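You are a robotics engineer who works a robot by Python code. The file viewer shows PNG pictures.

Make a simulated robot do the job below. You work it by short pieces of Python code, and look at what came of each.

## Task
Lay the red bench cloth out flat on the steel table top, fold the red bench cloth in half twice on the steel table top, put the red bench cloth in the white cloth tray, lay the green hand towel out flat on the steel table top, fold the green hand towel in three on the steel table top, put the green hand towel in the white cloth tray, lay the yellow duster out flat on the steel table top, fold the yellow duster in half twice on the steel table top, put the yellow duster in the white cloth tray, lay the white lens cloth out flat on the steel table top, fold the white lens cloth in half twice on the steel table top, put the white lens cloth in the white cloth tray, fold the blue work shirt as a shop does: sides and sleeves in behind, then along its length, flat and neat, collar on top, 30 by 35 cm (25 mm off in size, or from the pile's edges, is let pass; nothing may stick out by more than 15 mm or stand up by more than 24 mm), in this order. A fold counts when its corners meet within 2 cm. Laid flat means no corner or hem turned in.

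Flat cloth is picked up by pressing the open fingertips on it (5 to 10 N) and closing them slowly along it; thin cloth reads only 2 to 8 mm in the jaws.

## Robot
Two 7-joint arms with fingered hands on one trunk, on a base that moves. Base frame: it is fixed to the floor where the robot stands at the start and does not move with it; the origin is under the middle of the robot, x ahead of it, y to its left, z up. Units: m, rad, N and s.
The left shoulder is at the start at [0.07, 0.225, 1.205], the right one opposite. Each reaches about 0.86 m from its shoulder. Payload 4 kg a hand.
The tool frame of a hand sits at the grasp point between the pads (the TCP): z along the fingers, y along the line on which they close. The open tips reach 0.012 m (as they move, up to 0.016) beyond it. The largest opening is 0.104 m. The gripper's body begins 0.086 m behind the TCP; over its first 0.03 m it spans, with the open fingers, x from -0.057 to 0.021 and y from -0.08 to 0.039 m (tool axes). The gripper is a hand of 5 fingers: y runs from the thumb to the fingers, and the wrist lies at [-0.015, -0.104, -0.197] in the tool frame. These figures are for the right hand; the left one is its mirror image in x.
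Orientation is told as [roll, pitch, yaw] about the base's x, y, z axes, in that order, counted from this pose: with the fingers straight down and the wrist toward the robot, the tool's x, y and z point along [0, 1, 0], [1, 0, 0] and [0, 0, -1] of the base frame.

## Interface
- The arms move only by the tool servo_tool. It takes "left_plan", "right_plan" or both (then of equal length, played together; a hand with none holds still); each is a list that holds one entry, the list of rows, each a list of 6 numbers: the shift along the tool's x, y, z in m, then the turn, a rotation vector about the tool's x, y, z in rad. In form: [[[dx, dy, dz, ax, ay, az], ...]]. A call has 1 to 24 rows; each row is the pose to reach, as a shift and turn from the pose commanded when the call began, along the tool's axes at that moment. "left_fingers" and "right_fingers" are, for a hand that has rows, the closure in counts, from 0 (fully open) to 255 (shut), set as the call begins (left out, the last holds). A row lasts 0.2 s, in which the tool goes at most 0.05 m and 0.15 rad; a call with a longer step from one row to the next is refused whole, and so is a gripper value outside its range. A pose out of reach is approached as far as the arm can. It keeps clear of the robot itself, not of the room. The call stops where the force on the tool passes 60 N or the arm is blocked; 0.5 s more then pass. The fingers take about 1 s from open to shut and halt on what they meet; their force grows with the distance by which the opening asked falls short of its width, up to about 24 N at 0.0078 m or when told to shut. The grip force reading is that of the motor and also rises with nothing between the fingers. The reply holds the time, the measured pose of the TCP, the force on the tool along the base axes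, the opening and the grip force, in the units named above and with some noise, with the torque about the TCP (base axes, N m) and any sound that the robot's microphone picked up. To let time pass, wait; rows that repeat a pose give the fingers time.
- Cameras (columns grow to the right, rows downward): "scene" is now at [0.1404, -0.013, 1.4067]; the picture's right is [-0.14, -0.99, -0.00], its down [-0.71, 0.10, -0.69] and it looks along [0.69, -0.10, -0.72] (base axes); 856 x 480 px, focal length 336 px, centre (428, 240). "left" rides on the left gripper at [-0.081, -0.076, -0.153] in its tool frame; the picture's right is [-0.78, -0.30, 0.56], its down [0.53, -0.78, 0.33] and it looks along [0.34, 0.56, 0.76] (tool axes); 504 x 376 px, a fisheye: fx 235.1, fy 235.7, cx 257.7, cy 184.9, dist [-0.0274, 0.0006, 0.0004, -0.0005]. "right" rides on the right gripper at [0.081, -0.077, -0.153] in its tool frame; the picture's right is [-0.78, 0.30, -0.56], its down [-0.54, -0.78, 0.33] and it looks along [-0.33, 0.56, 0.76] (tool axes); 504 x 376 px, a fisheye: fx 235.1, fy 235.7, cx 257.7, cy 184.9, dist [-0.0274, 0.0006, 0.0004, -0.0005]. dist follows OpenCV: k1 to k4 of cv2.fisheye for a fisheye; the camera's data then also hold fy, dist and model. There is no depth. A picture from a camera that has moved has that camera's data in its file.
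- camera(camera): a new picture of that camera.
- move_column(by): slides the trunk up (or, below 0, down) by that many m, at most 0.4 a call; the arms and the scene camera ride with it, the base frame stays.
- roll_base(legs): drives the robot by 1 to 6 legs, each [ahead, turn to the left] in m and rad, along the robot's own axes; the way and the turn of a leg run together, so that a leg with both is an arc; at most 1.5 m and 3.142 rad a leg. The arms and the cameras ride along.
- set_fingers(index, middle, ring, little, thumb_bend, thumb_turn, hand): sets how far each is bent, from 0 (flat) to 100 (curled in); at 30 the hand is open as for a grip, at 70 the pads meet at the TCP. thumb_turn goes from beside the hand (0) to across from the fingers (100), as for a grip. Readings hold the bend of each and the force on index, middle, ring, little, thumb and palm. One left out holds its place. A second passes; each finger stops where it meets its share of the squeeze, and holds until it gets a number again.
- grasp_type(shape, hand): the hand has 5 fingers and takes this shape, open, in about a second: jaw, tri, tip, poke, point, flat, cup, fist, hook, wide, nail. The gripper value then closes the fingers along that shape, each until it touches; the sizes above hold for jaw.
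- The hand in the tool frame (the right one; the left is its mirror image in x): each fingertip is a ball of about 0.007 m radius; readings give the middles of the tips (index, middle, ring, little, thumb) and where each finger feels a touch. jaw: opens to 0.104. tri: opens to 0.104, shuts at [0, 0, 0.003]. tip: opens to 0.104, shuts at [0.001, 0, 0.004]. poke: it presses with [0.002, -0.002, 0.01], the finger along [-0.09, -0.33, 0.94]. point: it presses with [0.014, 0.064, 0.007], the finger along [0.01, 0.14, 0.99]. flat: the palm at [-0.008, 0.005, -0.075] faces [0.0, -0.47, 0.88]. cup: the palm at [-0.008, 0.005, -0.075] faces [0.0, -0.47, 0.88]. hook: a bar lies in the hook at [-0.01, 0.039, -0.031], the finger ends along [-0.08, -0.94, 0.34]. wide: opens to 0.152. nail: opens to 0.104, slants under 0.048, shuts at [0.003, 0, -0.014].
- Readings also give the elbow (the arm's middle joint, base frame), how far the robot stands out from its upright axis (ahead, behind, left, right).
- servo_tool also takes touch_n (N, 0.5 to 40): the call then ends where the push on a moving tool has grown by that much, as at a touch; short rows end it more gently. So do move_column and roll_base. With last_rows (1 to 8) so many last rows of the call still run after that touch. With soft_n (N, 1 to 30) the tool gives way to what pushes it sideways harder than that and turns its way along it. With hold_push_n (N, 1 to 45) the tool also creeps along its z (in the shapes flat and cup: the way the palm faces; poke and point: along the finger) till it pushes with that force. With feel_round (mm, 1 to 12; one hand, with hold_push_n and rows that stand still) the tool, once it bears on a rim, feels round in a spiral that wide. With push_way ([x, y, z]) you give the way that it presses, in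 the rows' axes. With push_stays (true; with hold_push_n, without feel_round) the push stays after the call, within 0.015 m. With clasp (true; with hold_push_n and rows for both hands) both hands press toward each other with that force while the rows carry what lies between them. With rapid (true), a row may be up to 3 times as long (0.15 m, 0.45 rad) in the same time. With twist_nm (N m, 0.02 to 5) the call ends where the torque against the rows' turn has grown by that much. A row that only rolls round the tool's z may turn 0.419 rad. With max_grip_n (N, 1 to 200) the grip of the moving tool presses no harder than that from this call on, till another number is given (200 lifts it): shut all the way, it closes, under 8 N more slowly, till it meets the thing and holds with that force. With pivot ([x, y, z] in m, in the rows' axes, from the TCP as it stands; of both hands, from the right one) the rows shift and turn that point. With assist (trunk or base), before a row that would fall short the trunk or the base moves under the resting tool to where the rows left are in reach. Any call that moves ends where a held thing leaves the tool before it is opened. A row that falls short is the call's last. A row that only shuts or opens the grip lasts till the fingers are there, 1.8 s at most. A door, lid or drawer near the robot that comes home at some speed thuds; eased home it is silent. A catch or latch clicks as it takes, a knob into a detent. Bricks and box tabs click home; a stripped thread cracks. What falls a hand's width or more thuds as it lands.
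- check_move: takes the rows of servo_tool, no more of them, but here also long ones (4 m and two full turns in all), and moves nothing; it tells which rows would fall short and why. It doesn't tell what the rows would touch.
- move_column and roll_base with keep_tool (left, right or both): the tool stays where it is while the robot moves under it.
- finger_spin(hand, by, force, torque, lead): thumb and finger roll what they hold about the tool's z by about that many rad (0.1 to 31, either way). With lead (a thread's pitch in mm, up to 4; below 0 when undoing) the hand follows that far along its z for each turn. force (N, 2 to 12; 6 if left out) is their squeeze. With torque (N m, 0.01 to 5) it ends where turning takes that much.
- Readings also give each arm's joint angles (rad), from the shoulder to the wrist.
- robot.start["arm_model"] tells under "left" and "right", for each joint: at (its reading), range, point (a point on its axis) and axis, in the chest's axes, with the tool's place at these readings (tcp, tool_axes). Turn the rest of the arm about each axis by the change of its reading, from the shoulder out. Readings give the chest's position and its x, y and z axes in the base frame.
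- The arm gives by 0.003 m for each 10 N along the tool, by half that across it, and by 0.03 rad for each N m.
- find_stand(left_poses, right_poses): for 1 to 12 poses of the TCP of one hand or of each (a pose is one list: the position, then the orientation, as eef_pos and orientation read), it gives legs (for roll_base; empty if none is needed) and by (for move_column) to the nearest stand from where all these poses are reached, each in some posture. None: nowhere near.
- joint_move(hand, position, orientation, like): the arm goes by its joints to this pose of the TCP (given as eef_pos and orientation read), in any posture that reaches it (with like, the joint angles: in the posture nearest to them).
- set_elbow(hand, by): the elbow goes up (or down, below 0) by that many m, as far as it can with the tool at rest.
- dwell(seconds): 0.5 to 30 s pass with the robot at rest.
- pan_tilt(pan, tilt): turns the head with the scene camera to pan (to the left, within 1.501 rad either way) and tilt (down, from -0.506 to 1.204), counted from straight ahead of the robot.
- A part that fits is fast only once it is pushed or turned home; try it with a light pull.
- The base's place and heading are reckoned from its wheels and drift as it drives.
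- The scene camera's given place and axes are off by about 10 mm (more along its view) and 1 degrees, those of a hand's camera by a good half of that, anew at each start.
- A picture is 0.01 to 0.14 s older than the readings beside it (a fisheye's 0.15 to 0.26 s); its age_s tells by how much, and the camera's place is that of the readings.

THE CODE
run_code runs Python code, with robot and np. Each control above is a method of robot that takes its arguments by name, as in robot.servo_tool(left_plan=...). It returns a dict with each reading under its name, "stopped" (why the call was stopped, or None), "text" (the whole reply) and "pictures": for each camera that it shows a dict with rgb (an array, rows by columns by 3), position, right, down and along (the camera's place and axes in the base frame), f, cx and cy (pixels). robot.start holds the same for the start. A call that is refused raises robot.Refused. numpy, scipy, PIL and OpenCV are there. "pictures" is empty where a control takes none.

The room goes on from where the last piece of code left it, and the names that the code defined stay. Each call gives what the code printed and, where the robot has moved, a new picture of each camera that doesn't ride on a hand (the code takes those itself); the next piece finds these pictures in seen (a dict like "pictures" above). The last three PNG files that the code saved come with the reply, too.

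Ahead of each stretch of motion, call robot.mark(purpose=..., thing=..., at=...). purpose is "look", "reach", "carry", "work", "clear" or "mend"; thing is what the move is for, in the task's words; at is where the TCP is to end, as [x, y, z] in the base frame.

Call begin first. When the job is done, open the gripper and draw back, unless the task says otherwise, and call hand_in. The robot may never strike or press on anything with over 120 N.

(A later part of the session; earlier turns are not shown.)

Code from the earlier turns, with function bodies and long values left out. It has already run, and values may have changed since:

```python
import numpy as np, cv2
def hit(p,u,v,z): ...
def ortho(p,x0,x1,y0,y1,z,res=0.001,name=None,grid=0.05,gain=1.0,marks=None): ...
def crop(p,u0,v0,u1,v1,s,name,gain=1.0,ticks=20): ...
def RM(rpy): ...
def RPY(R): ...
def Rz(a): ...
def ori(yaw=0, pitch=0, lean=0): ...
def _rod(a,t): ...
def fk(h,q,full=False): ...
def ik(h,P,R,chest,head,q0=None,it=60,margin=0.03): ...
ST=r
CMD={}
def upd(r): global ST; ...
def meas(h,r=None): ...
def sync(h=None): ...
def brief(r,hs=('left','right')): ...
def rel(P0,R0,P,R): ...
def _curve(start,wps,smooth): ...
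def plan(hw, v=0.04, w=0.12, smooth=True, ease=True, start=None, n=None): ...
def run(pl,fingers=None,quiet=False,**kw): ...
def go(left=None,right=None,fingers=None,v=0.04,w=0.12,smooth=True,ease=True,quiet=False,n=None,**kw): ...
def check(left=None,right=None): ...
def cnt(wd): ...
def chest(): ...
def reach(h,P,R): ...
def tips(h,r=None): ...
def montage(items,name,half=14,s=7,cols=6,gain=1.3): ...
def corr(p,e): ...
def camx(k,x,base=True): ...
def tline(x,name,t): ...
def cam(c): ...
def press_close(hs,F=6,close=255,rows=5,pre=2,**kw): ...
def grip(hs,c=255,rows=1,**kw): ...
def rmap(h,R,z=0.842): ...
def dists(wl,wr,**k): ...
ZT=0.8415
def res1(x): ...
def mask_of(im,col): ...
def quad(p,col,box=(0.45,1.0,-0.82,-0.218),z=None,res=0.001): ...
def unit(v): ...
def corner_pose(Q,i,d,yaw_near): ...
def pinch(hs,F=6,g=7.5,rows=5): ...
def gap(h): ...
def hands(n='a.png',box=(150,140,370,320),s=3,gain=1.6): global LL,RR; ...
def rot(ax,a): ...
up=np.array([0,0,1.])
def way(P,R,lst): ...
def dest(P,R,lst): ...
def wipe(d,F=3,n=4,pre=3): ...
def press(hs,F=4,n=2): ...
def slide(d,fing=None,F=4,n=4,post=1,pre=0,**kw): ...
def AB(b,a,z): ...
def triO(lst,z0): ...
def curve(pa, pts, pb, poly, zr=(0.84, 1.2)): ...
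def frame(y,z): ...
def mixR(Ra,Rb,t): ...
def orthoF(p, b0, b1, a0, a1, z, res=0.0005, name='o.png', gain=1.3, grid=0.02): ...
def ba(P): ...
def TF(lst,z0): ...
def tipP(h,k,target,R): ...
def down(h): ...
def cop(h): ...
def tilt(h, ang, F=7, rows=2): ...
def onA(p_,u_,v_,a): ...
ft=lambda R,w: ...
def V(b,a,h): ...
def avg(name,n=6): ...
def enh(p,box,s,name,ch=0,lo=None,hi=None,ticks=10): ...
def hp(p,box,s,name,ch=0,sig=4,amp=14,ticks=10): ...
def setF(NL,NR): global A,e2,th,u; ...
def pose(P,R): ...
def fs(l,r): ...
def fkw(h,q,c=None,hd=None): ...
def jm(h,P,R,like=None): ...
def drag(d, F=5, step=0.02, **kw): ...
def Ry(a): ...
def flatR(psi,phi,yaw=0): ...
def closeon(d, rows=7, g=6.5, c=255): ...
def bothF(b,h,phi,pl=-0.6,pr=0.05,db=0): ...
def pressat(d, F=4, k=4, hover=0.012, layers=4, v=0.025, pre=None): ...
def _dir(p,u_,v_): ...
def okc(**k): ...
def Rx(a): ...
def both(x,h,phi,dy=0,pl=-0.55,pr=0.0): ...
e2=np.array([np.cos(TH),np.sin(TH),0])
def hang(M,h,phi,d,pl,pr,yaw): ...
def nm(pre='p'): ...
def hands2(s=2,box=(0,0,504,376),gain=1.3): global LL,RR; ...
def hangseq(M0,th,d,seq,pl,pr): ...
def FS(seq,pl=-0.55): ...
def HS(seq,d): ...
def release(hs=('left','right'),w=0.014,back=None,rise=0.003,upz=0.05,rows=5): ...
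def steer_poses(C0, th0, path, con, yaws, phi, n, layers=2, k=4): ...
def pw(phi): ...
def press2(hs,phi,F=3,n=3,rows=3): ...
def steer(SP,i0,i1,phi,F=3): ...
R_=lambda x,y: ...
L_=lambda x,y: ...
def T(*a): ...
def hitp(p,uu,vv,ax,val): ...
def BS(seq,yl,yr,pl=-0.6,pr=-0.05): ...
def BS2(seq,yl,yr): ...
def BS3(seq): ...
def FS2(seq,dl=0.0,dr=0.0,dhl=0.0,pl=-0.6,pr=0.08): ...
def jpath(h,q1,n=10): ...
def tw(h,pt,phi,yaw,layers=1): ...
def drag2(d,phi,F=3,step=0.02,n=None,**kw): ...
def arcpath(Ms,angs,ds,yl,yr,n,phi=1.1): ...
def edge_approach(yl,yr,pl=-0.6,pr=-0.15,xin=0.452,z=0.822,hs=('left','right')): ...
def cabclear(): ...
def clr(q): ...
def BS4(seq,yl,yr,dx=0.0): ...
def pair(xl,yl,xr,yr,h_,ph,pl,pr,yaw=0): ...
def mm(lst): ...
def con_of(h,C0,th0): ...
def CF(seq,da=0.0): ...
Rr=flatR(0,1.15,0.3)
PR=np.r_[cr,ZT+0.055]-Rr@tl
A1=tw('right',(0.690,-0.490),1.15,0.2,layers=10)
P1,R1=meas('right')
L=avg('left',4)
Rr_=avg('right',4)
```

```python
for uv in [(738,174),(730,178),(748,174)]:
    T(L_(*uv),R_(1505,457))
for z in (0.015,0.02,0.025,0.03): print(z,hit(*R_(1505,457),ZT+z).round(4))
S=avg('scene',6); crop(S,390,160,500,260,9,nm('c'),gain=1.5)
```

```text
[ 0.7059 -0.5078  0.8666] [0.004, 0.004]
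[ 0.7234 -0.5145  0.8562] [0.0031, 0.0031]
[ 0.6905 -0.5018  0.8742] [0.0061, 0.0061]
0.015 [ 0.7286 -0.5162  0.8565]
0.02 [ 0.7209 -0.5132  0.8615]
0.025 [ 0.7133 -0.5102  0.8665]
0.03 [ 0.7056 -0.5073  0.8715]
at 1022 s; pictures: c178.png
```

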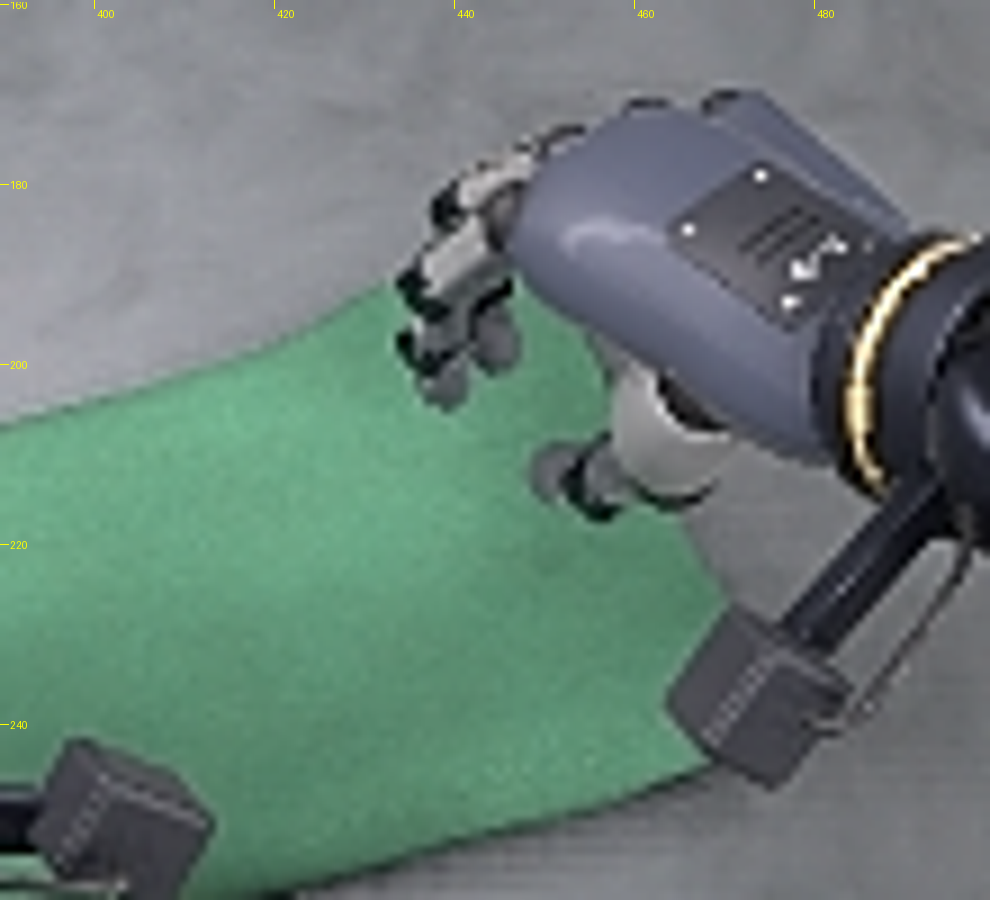

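```python
robot.mark(purpose='mend',thing='green hand towel',at=[0.708,-0.484,0.86])
Rr=flatR(0.03,1.8,-0.12)
AL=tw('left',(0.638,-0.262),1.15,-0.35,layers=8)
P0,R0=meas('left')
WL=[(P0,R0),((P0+AL[0])/2+up*0.008,R0),AL]
WR=[(np.array([0.69,-0.478,0.915]),flatR(0.02,1.5,0.08)),(np.array([0.718,-0.484,0.892]),Rr),(np.array([0.719,-0.485,0.8605]),Rr)]
r=go(left=WL,right=WR,fingers={'left':cnt(0.02),'right':cnt(0.038)})
print(tips('right')[[0,1,4]].round(4),tips('left')[4])
hands2(s=1.9,gain=1.5)
```

```text
left p [0.651, -0.2697, 0.8673] o [0.0, -0.418, -0.351] F [0.0, -0.3, 3.1] w 0.021 gf 0.0 ff [0.1, 0.0, 0.1, 0.0, 0.1, 0.0] el [0.3391, 0.0755, 1.012]
right p [0.7184, -0.4852, 0.8605] o [0.032, 0.226, -0.121] F [0.3, 0.0, -0.2] w 0.038 gf 0.0 ff [0.1, 0.0, 0.0, 0.1, 0.1, 0.0] el [0.354, -0.4864, 1.1456]
t 1024.2 stopped None 
[[ 0.7443 -0.4781  0.8508]
 [ 0.7428 -0.4973  0.8516]
 [ 0.6925 -0.4821  0.863 ]] [ 0.6379 -0.265   0.8588]
at 1024 s; pictures: scene, h179.png
```

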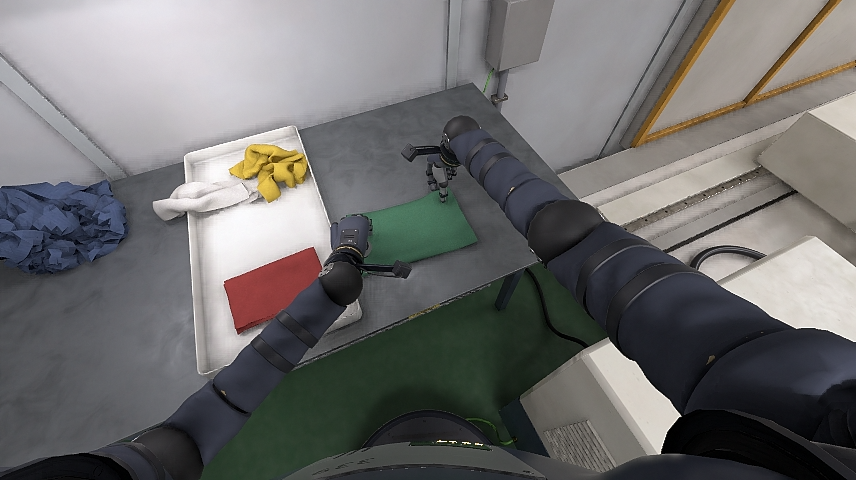

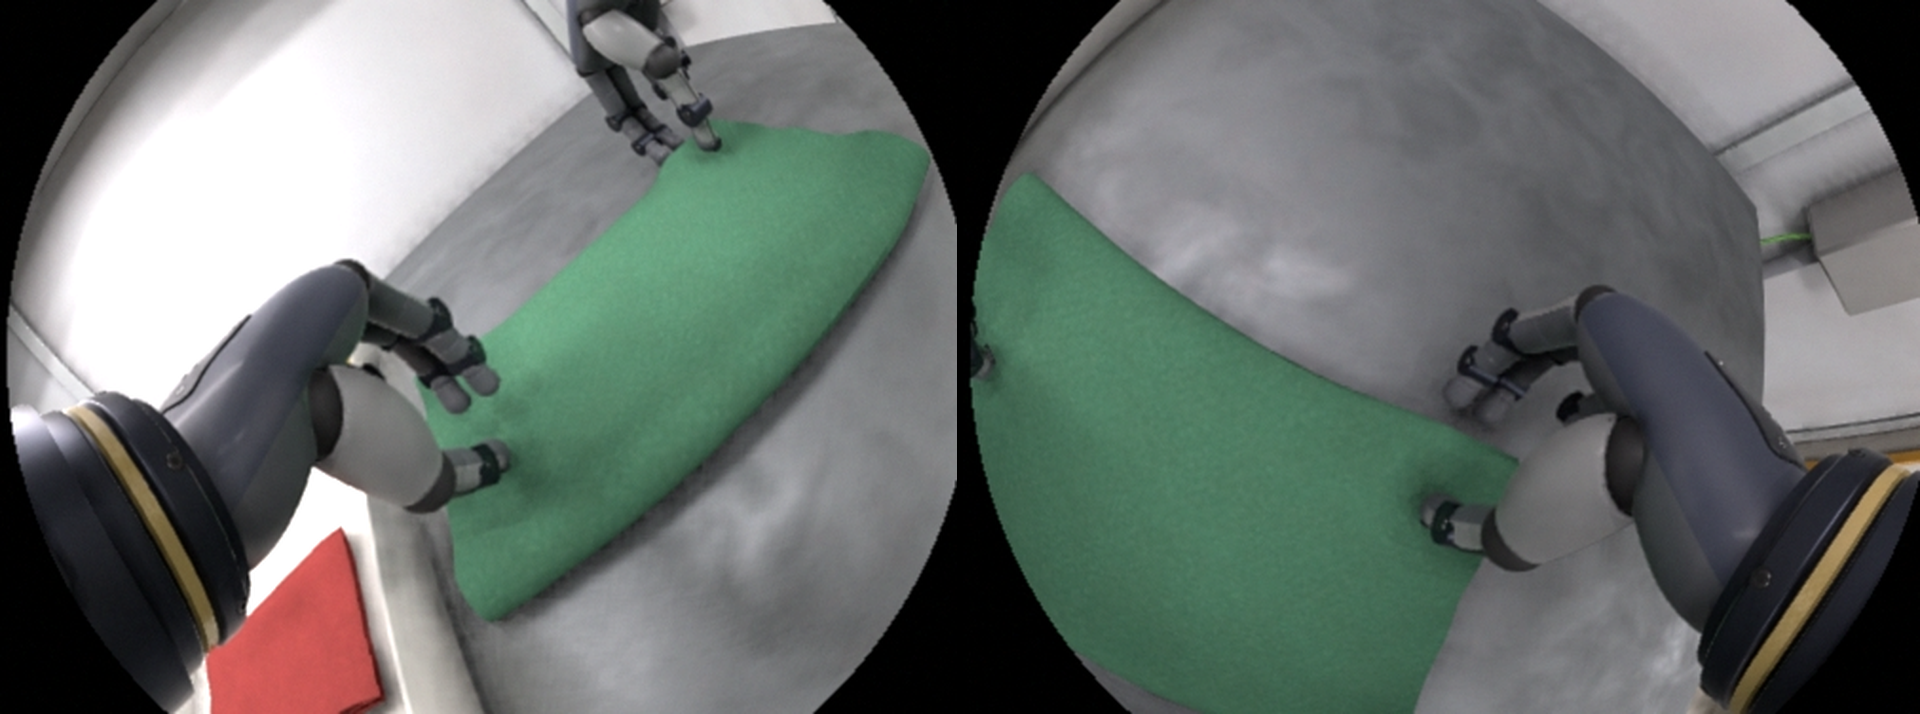

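```python
P,R=CMD['right']
r=closeon({'right':[P-e2*0.009-up*0.002,P-e2*0.010-up*0.001]},rows=6,g=6.5)
if min(gap('right'))>0.017:
    P0,R0=meas('right')
    r=go(right=[(P0-e2*0.012+up*0.028,R0),(np.array([0.655,-0.477,ZT+0.085]),flatR(0.03,1.68,-0.12)),(np.array([0.598,-0.469,ZT+0.112]),flatR(0.03,1.5,-0.12))],v=0.022)
    print(gap('right'))
hands2(s=1.9,gain=1.5)
```

```text
right p [0.7079, -0.4835, 0.8603] o [0.032, 0.225, -0.121] F [0.3, -0.2, 1.9] w 0.0 gf 0.1 ff [0.1, 0.0, 0.0, 0.0, 0.0, 0.0] el [0.3446, -0.4956, 1.1289]
t 1025.9 stopped None 
right gap [0.0201, 0.0205]
right p [0.5977, -0.4683, 0.9523] o [0.033, -0.072, -0.12] F [1.0, 0.6, -0.7] w 0.0 gf 6.6 ff [0.0, 0.0, 0.1, 0.1, 0.1, 0.0] el [0.1943, -0.5693, 1.0542]
t 1028.7 stopped None 
[0.0179, 0.0179]
at 1029 s; pictures: scene, h180.png
```

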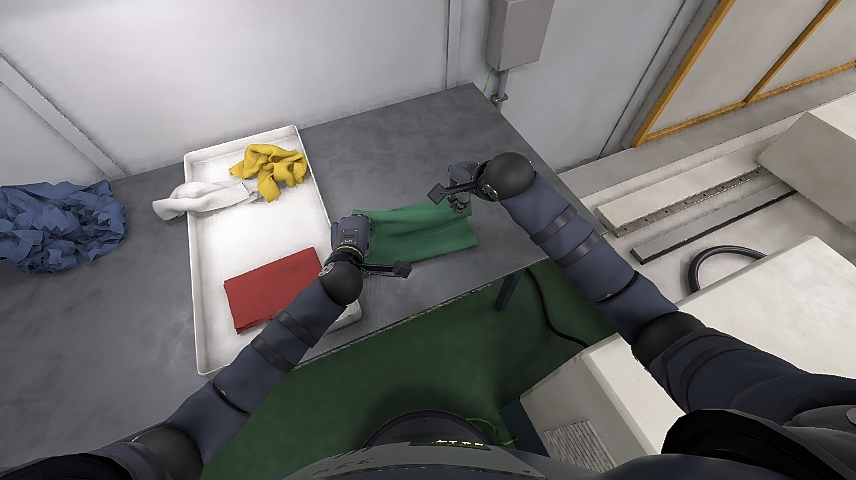

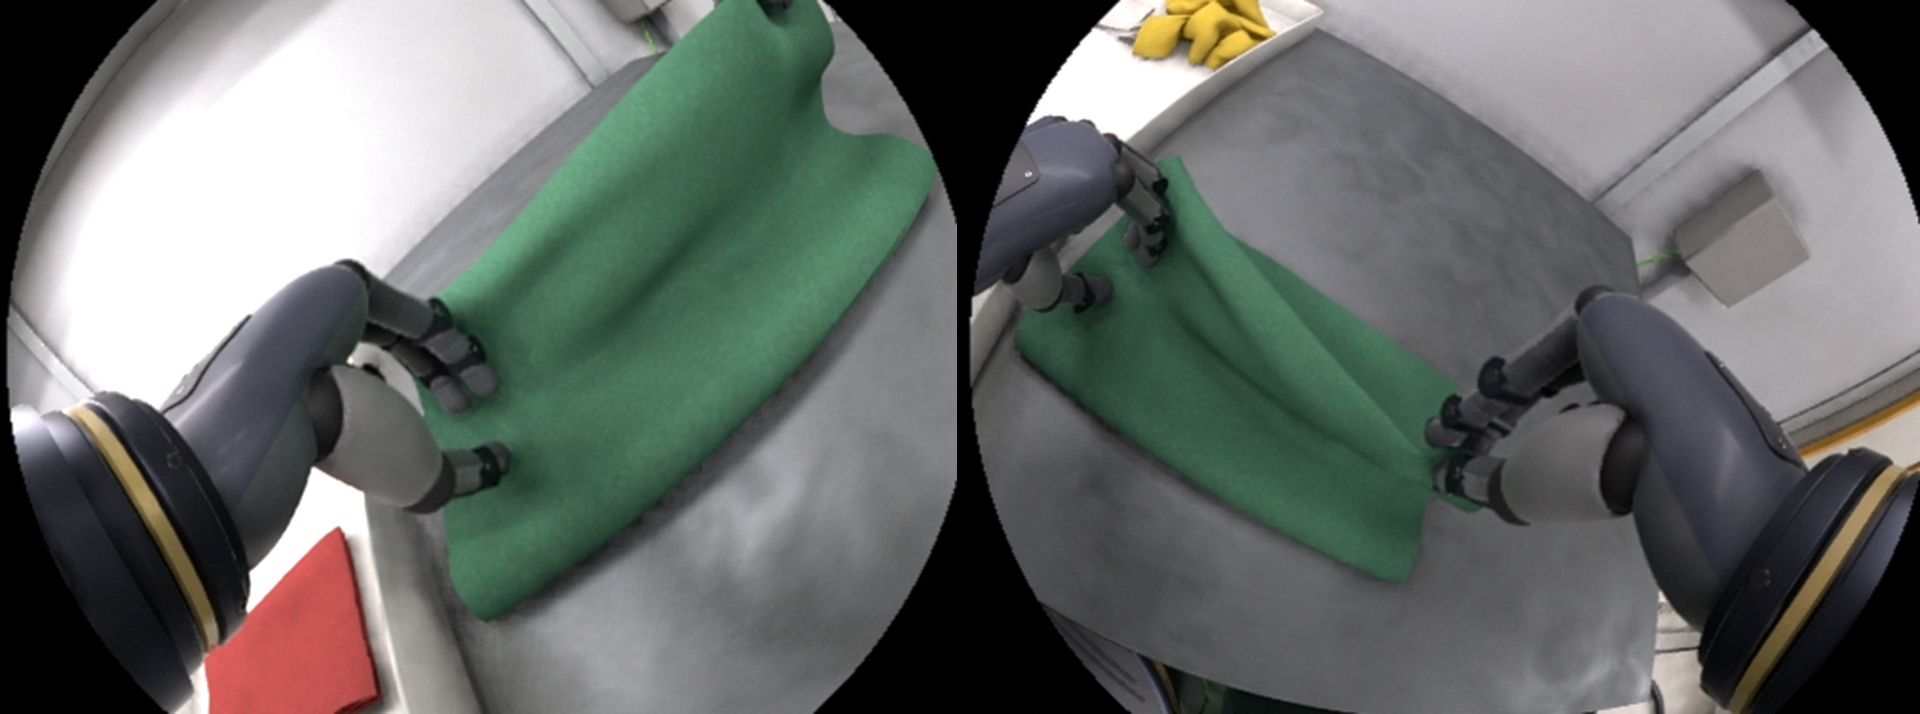

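```python
r=go(right=[(np.array([0.575,-0.444,ZT+0.146]),flatR(0.0,1.45,-0.12))],v=0.018)
print(gap('right'))
hands2(s=1.9,gain=1.5)
S=avg('scene',4); o=ortho(S,0.50,0.80,-0.58,-0.18,ZT+0.008,res=0.0005,name=nm('o'),gain=1.4)
```

```text
right p [0.5754, -0.4452, 0.9858] o [0.003, -0.114, -0.116] F [-0.4, 0.6, -0.4] w 0.0 gf 6.6 ff [0.0, 0.0, 0.0, 0.0, 0.0, 0.0] el [0.1889, -0.5657, 1.0485]
t 1030.1 stopped None 
[0.0179, 0.0181]
at 1030 s; pictures: scene, h181.png, o182.png
```

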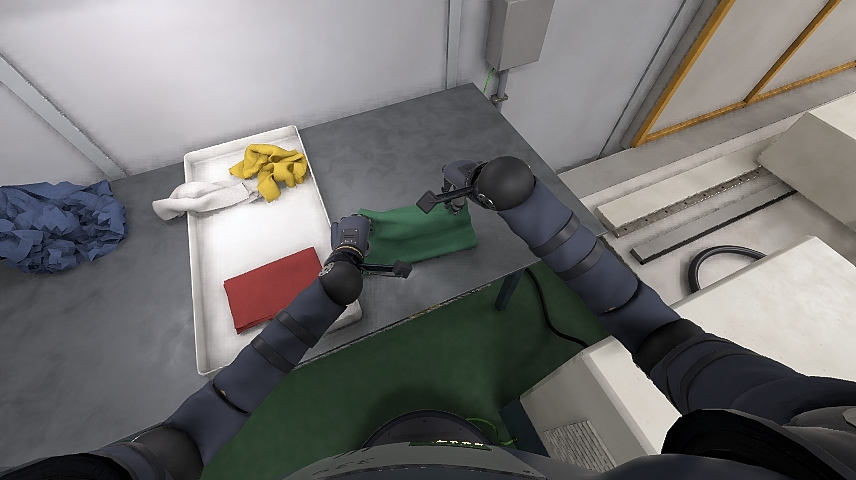

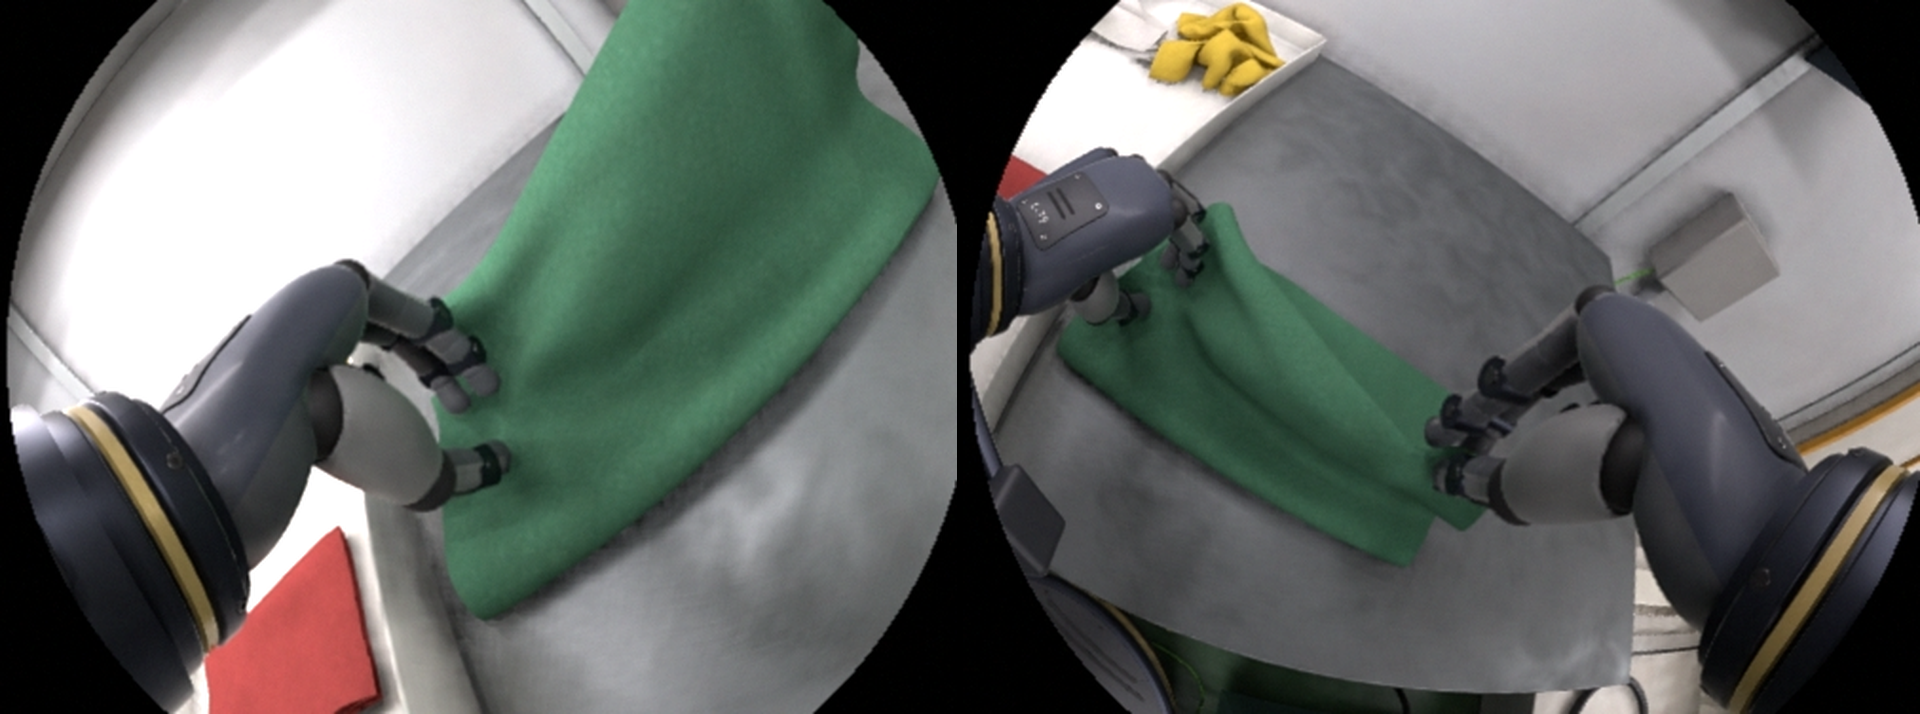

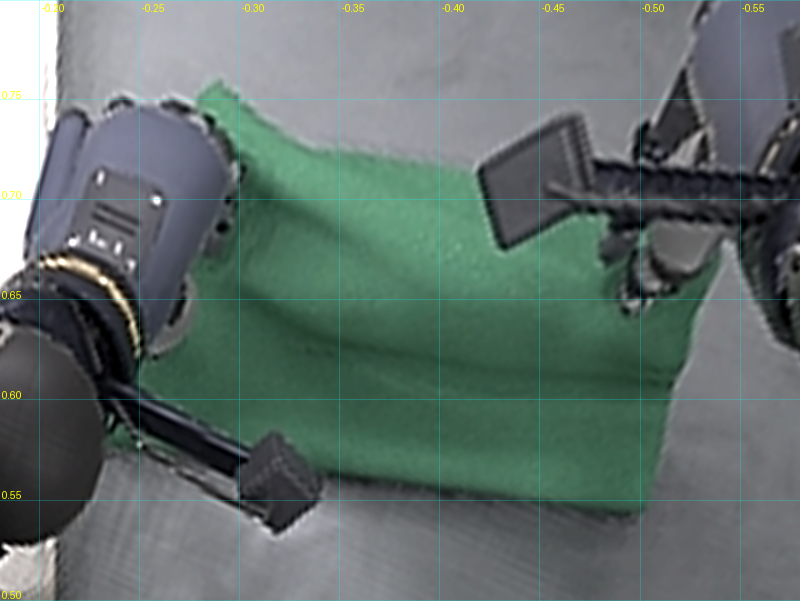

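```python
m=mm([('F1',R_(1455,387),0.004),('F2',R_(1380,339),0.004),('F3',R_(1290,282),0.004),('c2R',R_(1410,567),0.008),('c2m',R_(1240,478),0.008),('c2L',R_(1058,355),0.008),('c2R_L',L_(937,185),0.008)])
T(L_(938,178),R_(1410,567))
L=avg('left',4); Rr_=avg('right',4)
crop(Rr_,180,180,320,320,7,nm('c'),gain=1.9)
```

```text
F1 [ 0.7091 -0.5221  0.8455]
F2 [ 0.7175 -0.4428  0.8455]
F3 [ 0.7253 -0.3544  0.8455]
c2R [ 0.5452 -0.507   0.8495]
c2m [ 0.5643 -0.3763  0.8495]
c2L [ 0.5783 -0.2282  0.8495]
c2R_L [ 0.5423 -0.4838  0.8495]
[ 0.5497 -0.5164  0.8319] [0.0013, 0.0013]
at 1030 s; pictures: c183.png
```

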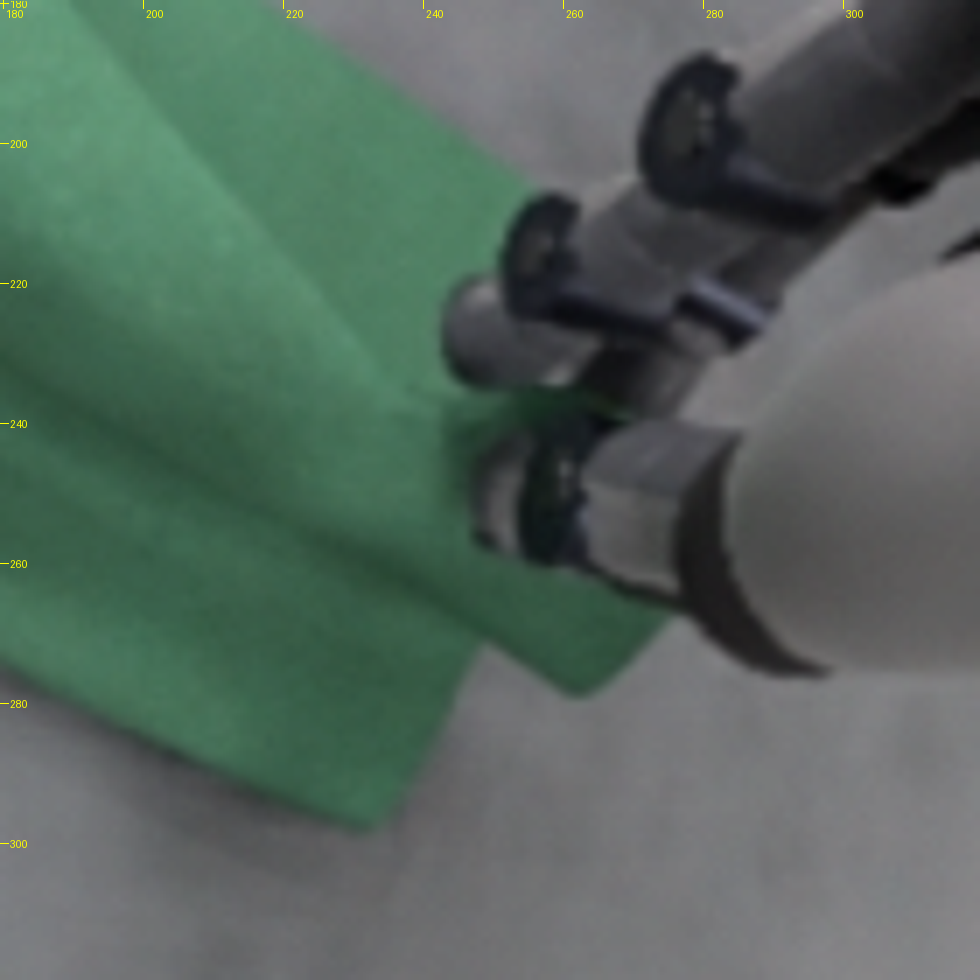

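```python
R1=flatR(0.03,1.8,-0.12)
r=go(right=[(np.array([0.612,-0.464,ZT+0.108]),flatR(0.02,1.6,-0.12)),(np.array([0.662,-0.479,ZT+0.06]),flatR(0.03,1.75,-0.12)),(np.array([0.690,-0.485,ZT+0.028]),R1)],v=0.022)
print(gap('right'))
hands2(s=1.9,gain=1.5)
S=avg('scene',4); o=ortho(S,0.50,0.80,-0.58,-0.18,ZT+0.008,res=0.0005,name=nm('o'),gain=1.4)
```

```text
right p [0.6903, -0.485, 0.8679] o [0.029, 0.231, -0.121] F [-1.4, 0.3, 1.0] w 0.0 gf 6.4 ff [0.0, 0.1, 0.0, 0.0, 0.1, 0.1] el [0.324, -0.5086, 1.1133]
t 1033.5 stopped None 
[0.0184, 0.0185]
at 1034 s; pictures: scene, h184.png, o185.png
```

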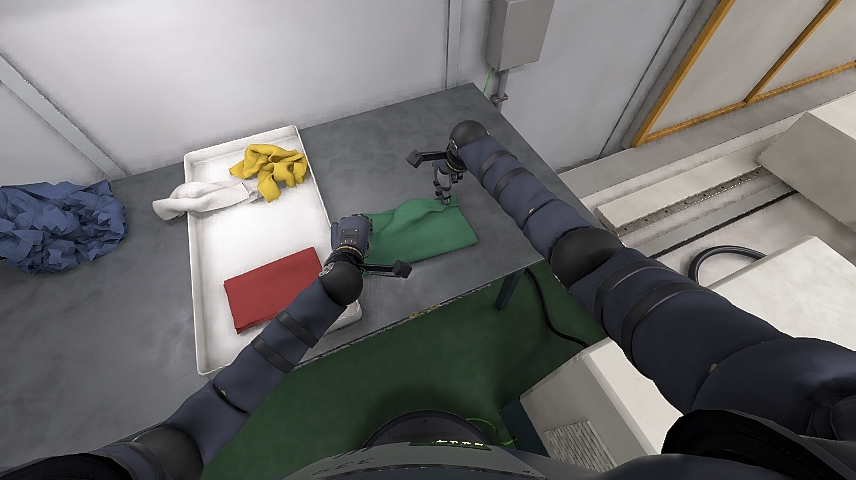

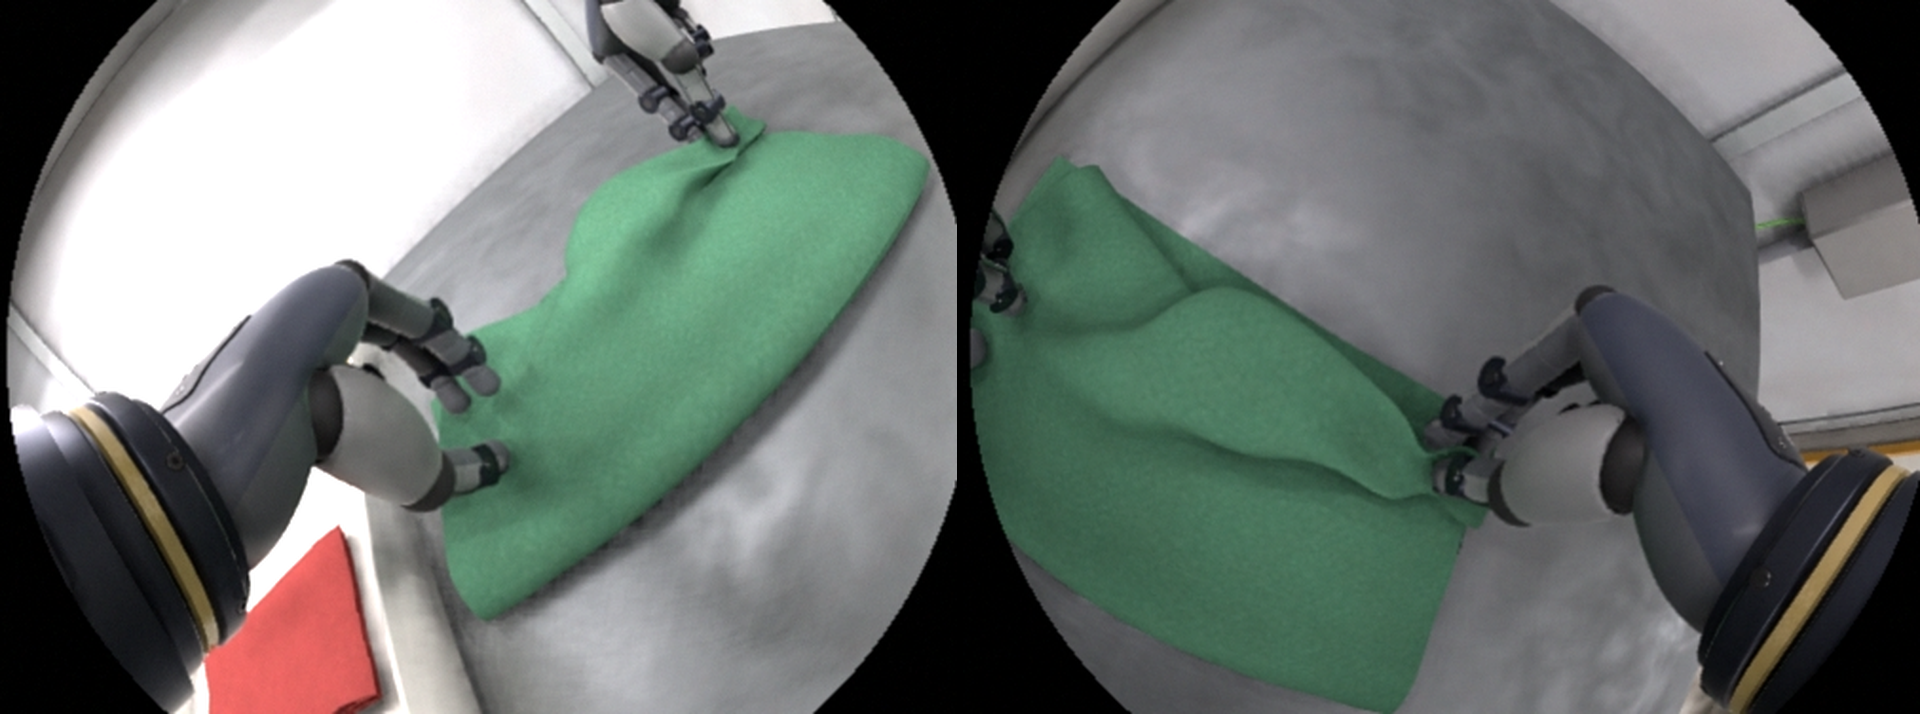

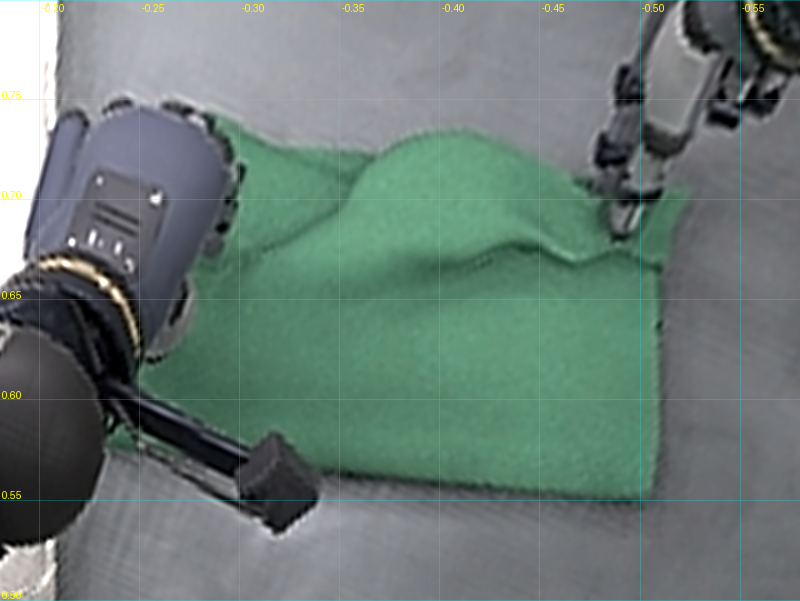

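```python
m=mm([('FL',R_(1063,156),0.004),('lipL15',R_(1090,167),0.015),('lipL20',R_(1090,167),0.02),('lipL10',R_(1090,167),0.010),('F2',R_(1430,385),0.004),('c2R',R_(1397,712),0.008)])
Rr_=avg('right',4)
crop(Rr_,0,60,170,200,8,nm('c'),gain=1.9)
```

```text
FL [ 0.7371 -0.2455  0.8455]
lipL15 [ 0.734  -0.2745  0.8565]
lipL20 [ 0.732  -0.278   0.8615]
lipL10 [ 0.7359 -0.271   0.8515]
F2 [ 0.7166 -0.4705  0.8455]
c2R [ 0.5524 -0.5085  0.8495]
at 1034 s; pictures: c186.png
```

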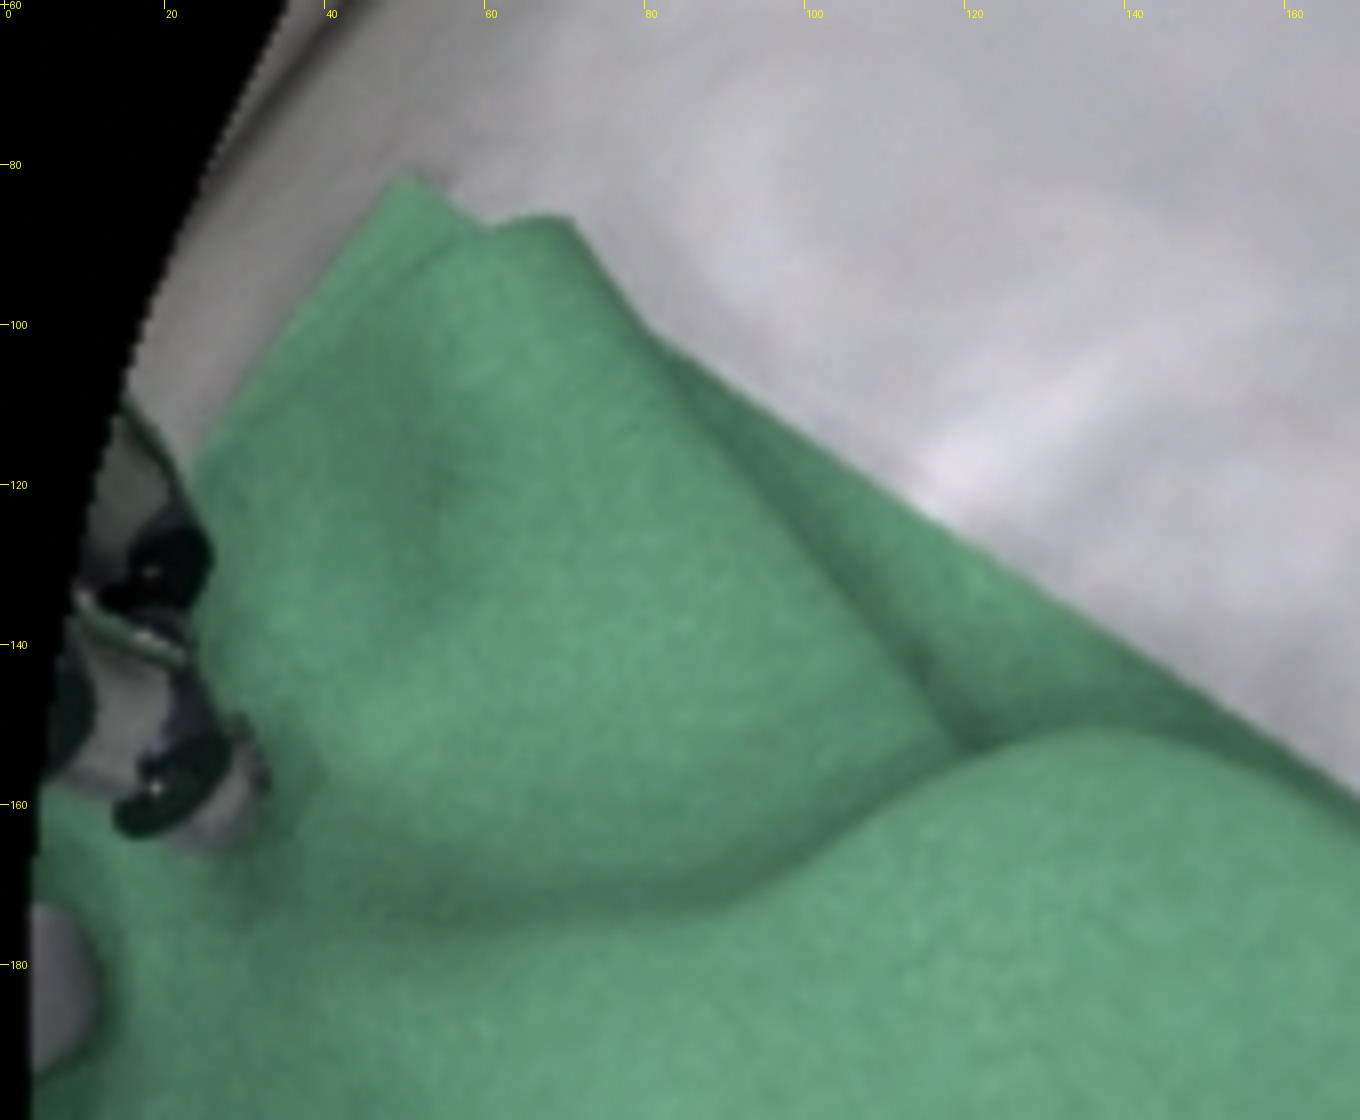

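```python
P0,R0=meas('left')
AL=tw('left',(0.706,-0.294),1.15,-0.35,layers=10)
WL=[(P0+up*0.03,R0),(AL[0]+up*0.028,AL[1]),AL]
WR=[(np.array([0.697,-0.488,ZT+0.032]),R1),(np.array([0.703,-0.489,ZT+0.028]),R1),(np.array([0.703,-0.489,ZT+0.0205]),R1)]
r=go(left=WL,right=WR,v=0.025)
print(gap('right'),tips('right')[[0,1,4]].round(4),tips('left')[4])
hands2(s=1.9,gain=1.5)
```

```text
left p [0.7233, -0.2987, 0.8718] o [0.0, -0.425, -0.35] F [-0.7, 0.6, 0.5] w 0.0185 gf 0.2 ff [0.0, 0.0, 0.0, 0.0, 0.0, 0.1] el [0.3906, 0.0376, 1.0253]
right p [0.7039, -0.4913, 0.8622] o [0.03, 0.23, -0.12] F [0.3, 0.3, 3.2] w 0.0 gf 6.6 ff [0.1, 0.0, 0.1, 0.1, 0.0, 0.1] el [0.3411, -0.4988, 1.1309]
t 1035.6 stopped None 
[0.0184, 0.0185] [[ 0.7073 -0.4811  0.8584]
 [ 0.7081 -0.5006  0.8561]
 [ 0.6923 -0.4917  0.8597]] [ 0.7095 -0.2939  0.8618]
at 1036 s; pictures: scene, h187.png
```

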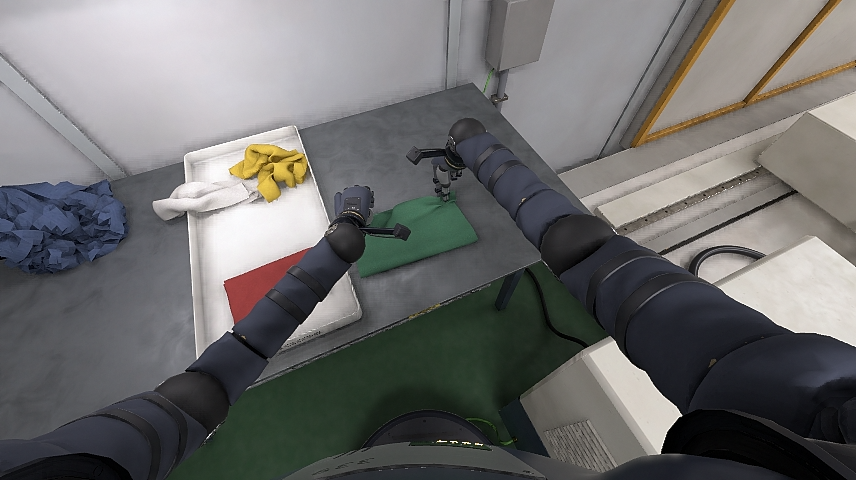

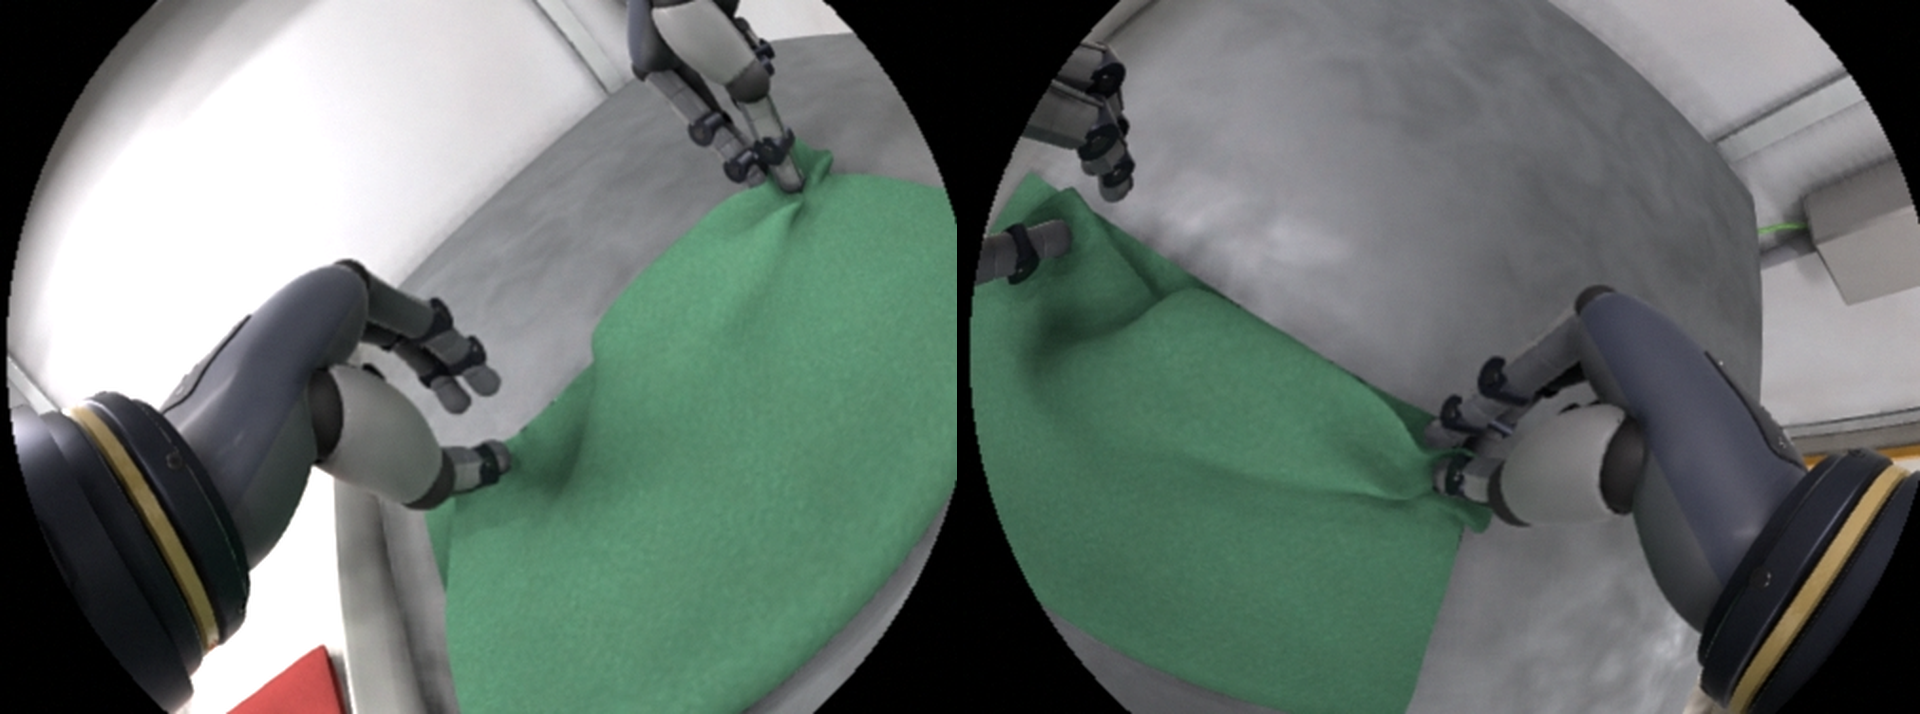

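```python
press2(['left'],1.15,F=2,n=2,rows=2)
r=drag2({'left':(np.array([0.007,0.025]),0)},1.15,F=2,n=4)
print(tips('left')[4],ST['right_force'])
hands2(s=1.9,gain=1.5)
```

```text
press [([0.7213, -0.2982, 0.8698], [0.1, -0.7, 0.9], [0.1, 0.1, 0.0, 0.0, 0.0, 0.0])]
press [([0.7216, -0.2976, 0.8692], [0.4, 0.8, 0.5], [0.0, 0.0, 0.0, 0.1, 0.1, 0.1])]
left p [0.729, -0.2745, 0.8688] o [-0.001, -0.425, -0.35] F [0.3, -1.8, 0.7] w 0.02 gf 0.1 ff [0.1, 0.0, 0.1, 0.1, 0.0, 0.0] el [0.3905, 0.0537, 1.0275]
t 1038.6 stopped None 
[ 0.7143 -0.2704  0.8586] [-0.1, 0.7, 2.6]
at 1039 s; pictures: scene, h188.png
```

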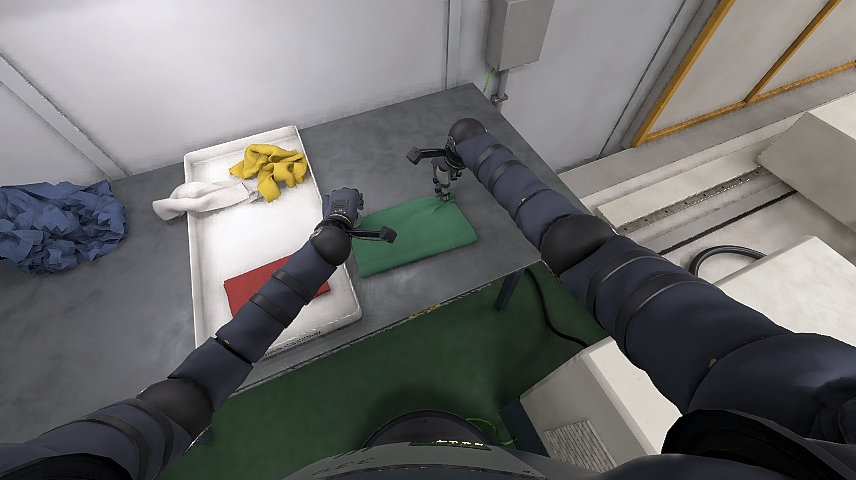

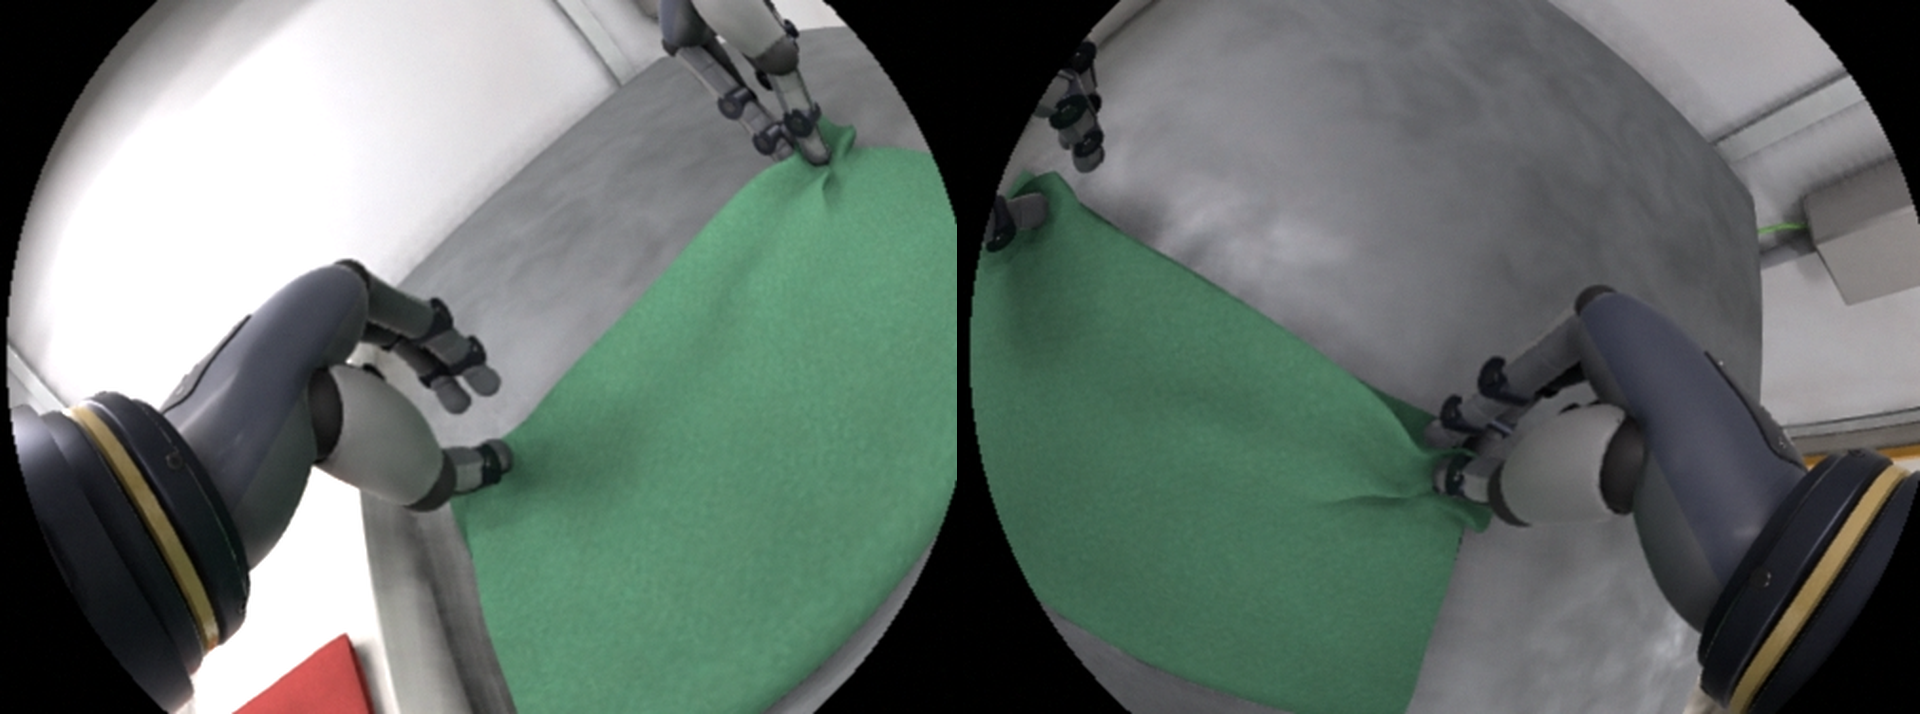

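```python
robot.mark(purpose='clear',thing='green hand towel',at=[0.715,-0.49,0.895])
P,R=CMD['right']
r=go(right=[(P+up*0.005,R)],n=1,quiet=True)
release(hs=('right',),w=0.03,rise=0.002,rows=3)
P,R=CMD['right']
r=go(right=[(P+e2*0.010+up*0.005,R),(P+e2*0.018+up*0.03,R)],n=3)
hands2(s=1.9,gain=1.5)
S=avg('scene',4); o=ortho(S,0.50,0.80,-0.58,-0.18,ZT+0.010,res=0.0005,name=nm('o'),gain=1.4)
```

```text
[[0.0477, 0.0467]]
right p [0.7216, -0.493, 0.8977] o [0.027, 0.23, -0.119] F [-0.1, -0.4, 0.4] w 0.0311 gf 0.0 ff [0.0, 0.0, 0.0, 0.1, 0.1, 0.0] el [0.3535, -0.499, 1.1466]
t 1041.9 stopped None
at 1042 s; pictures: scene, h189.png, o190.png
```

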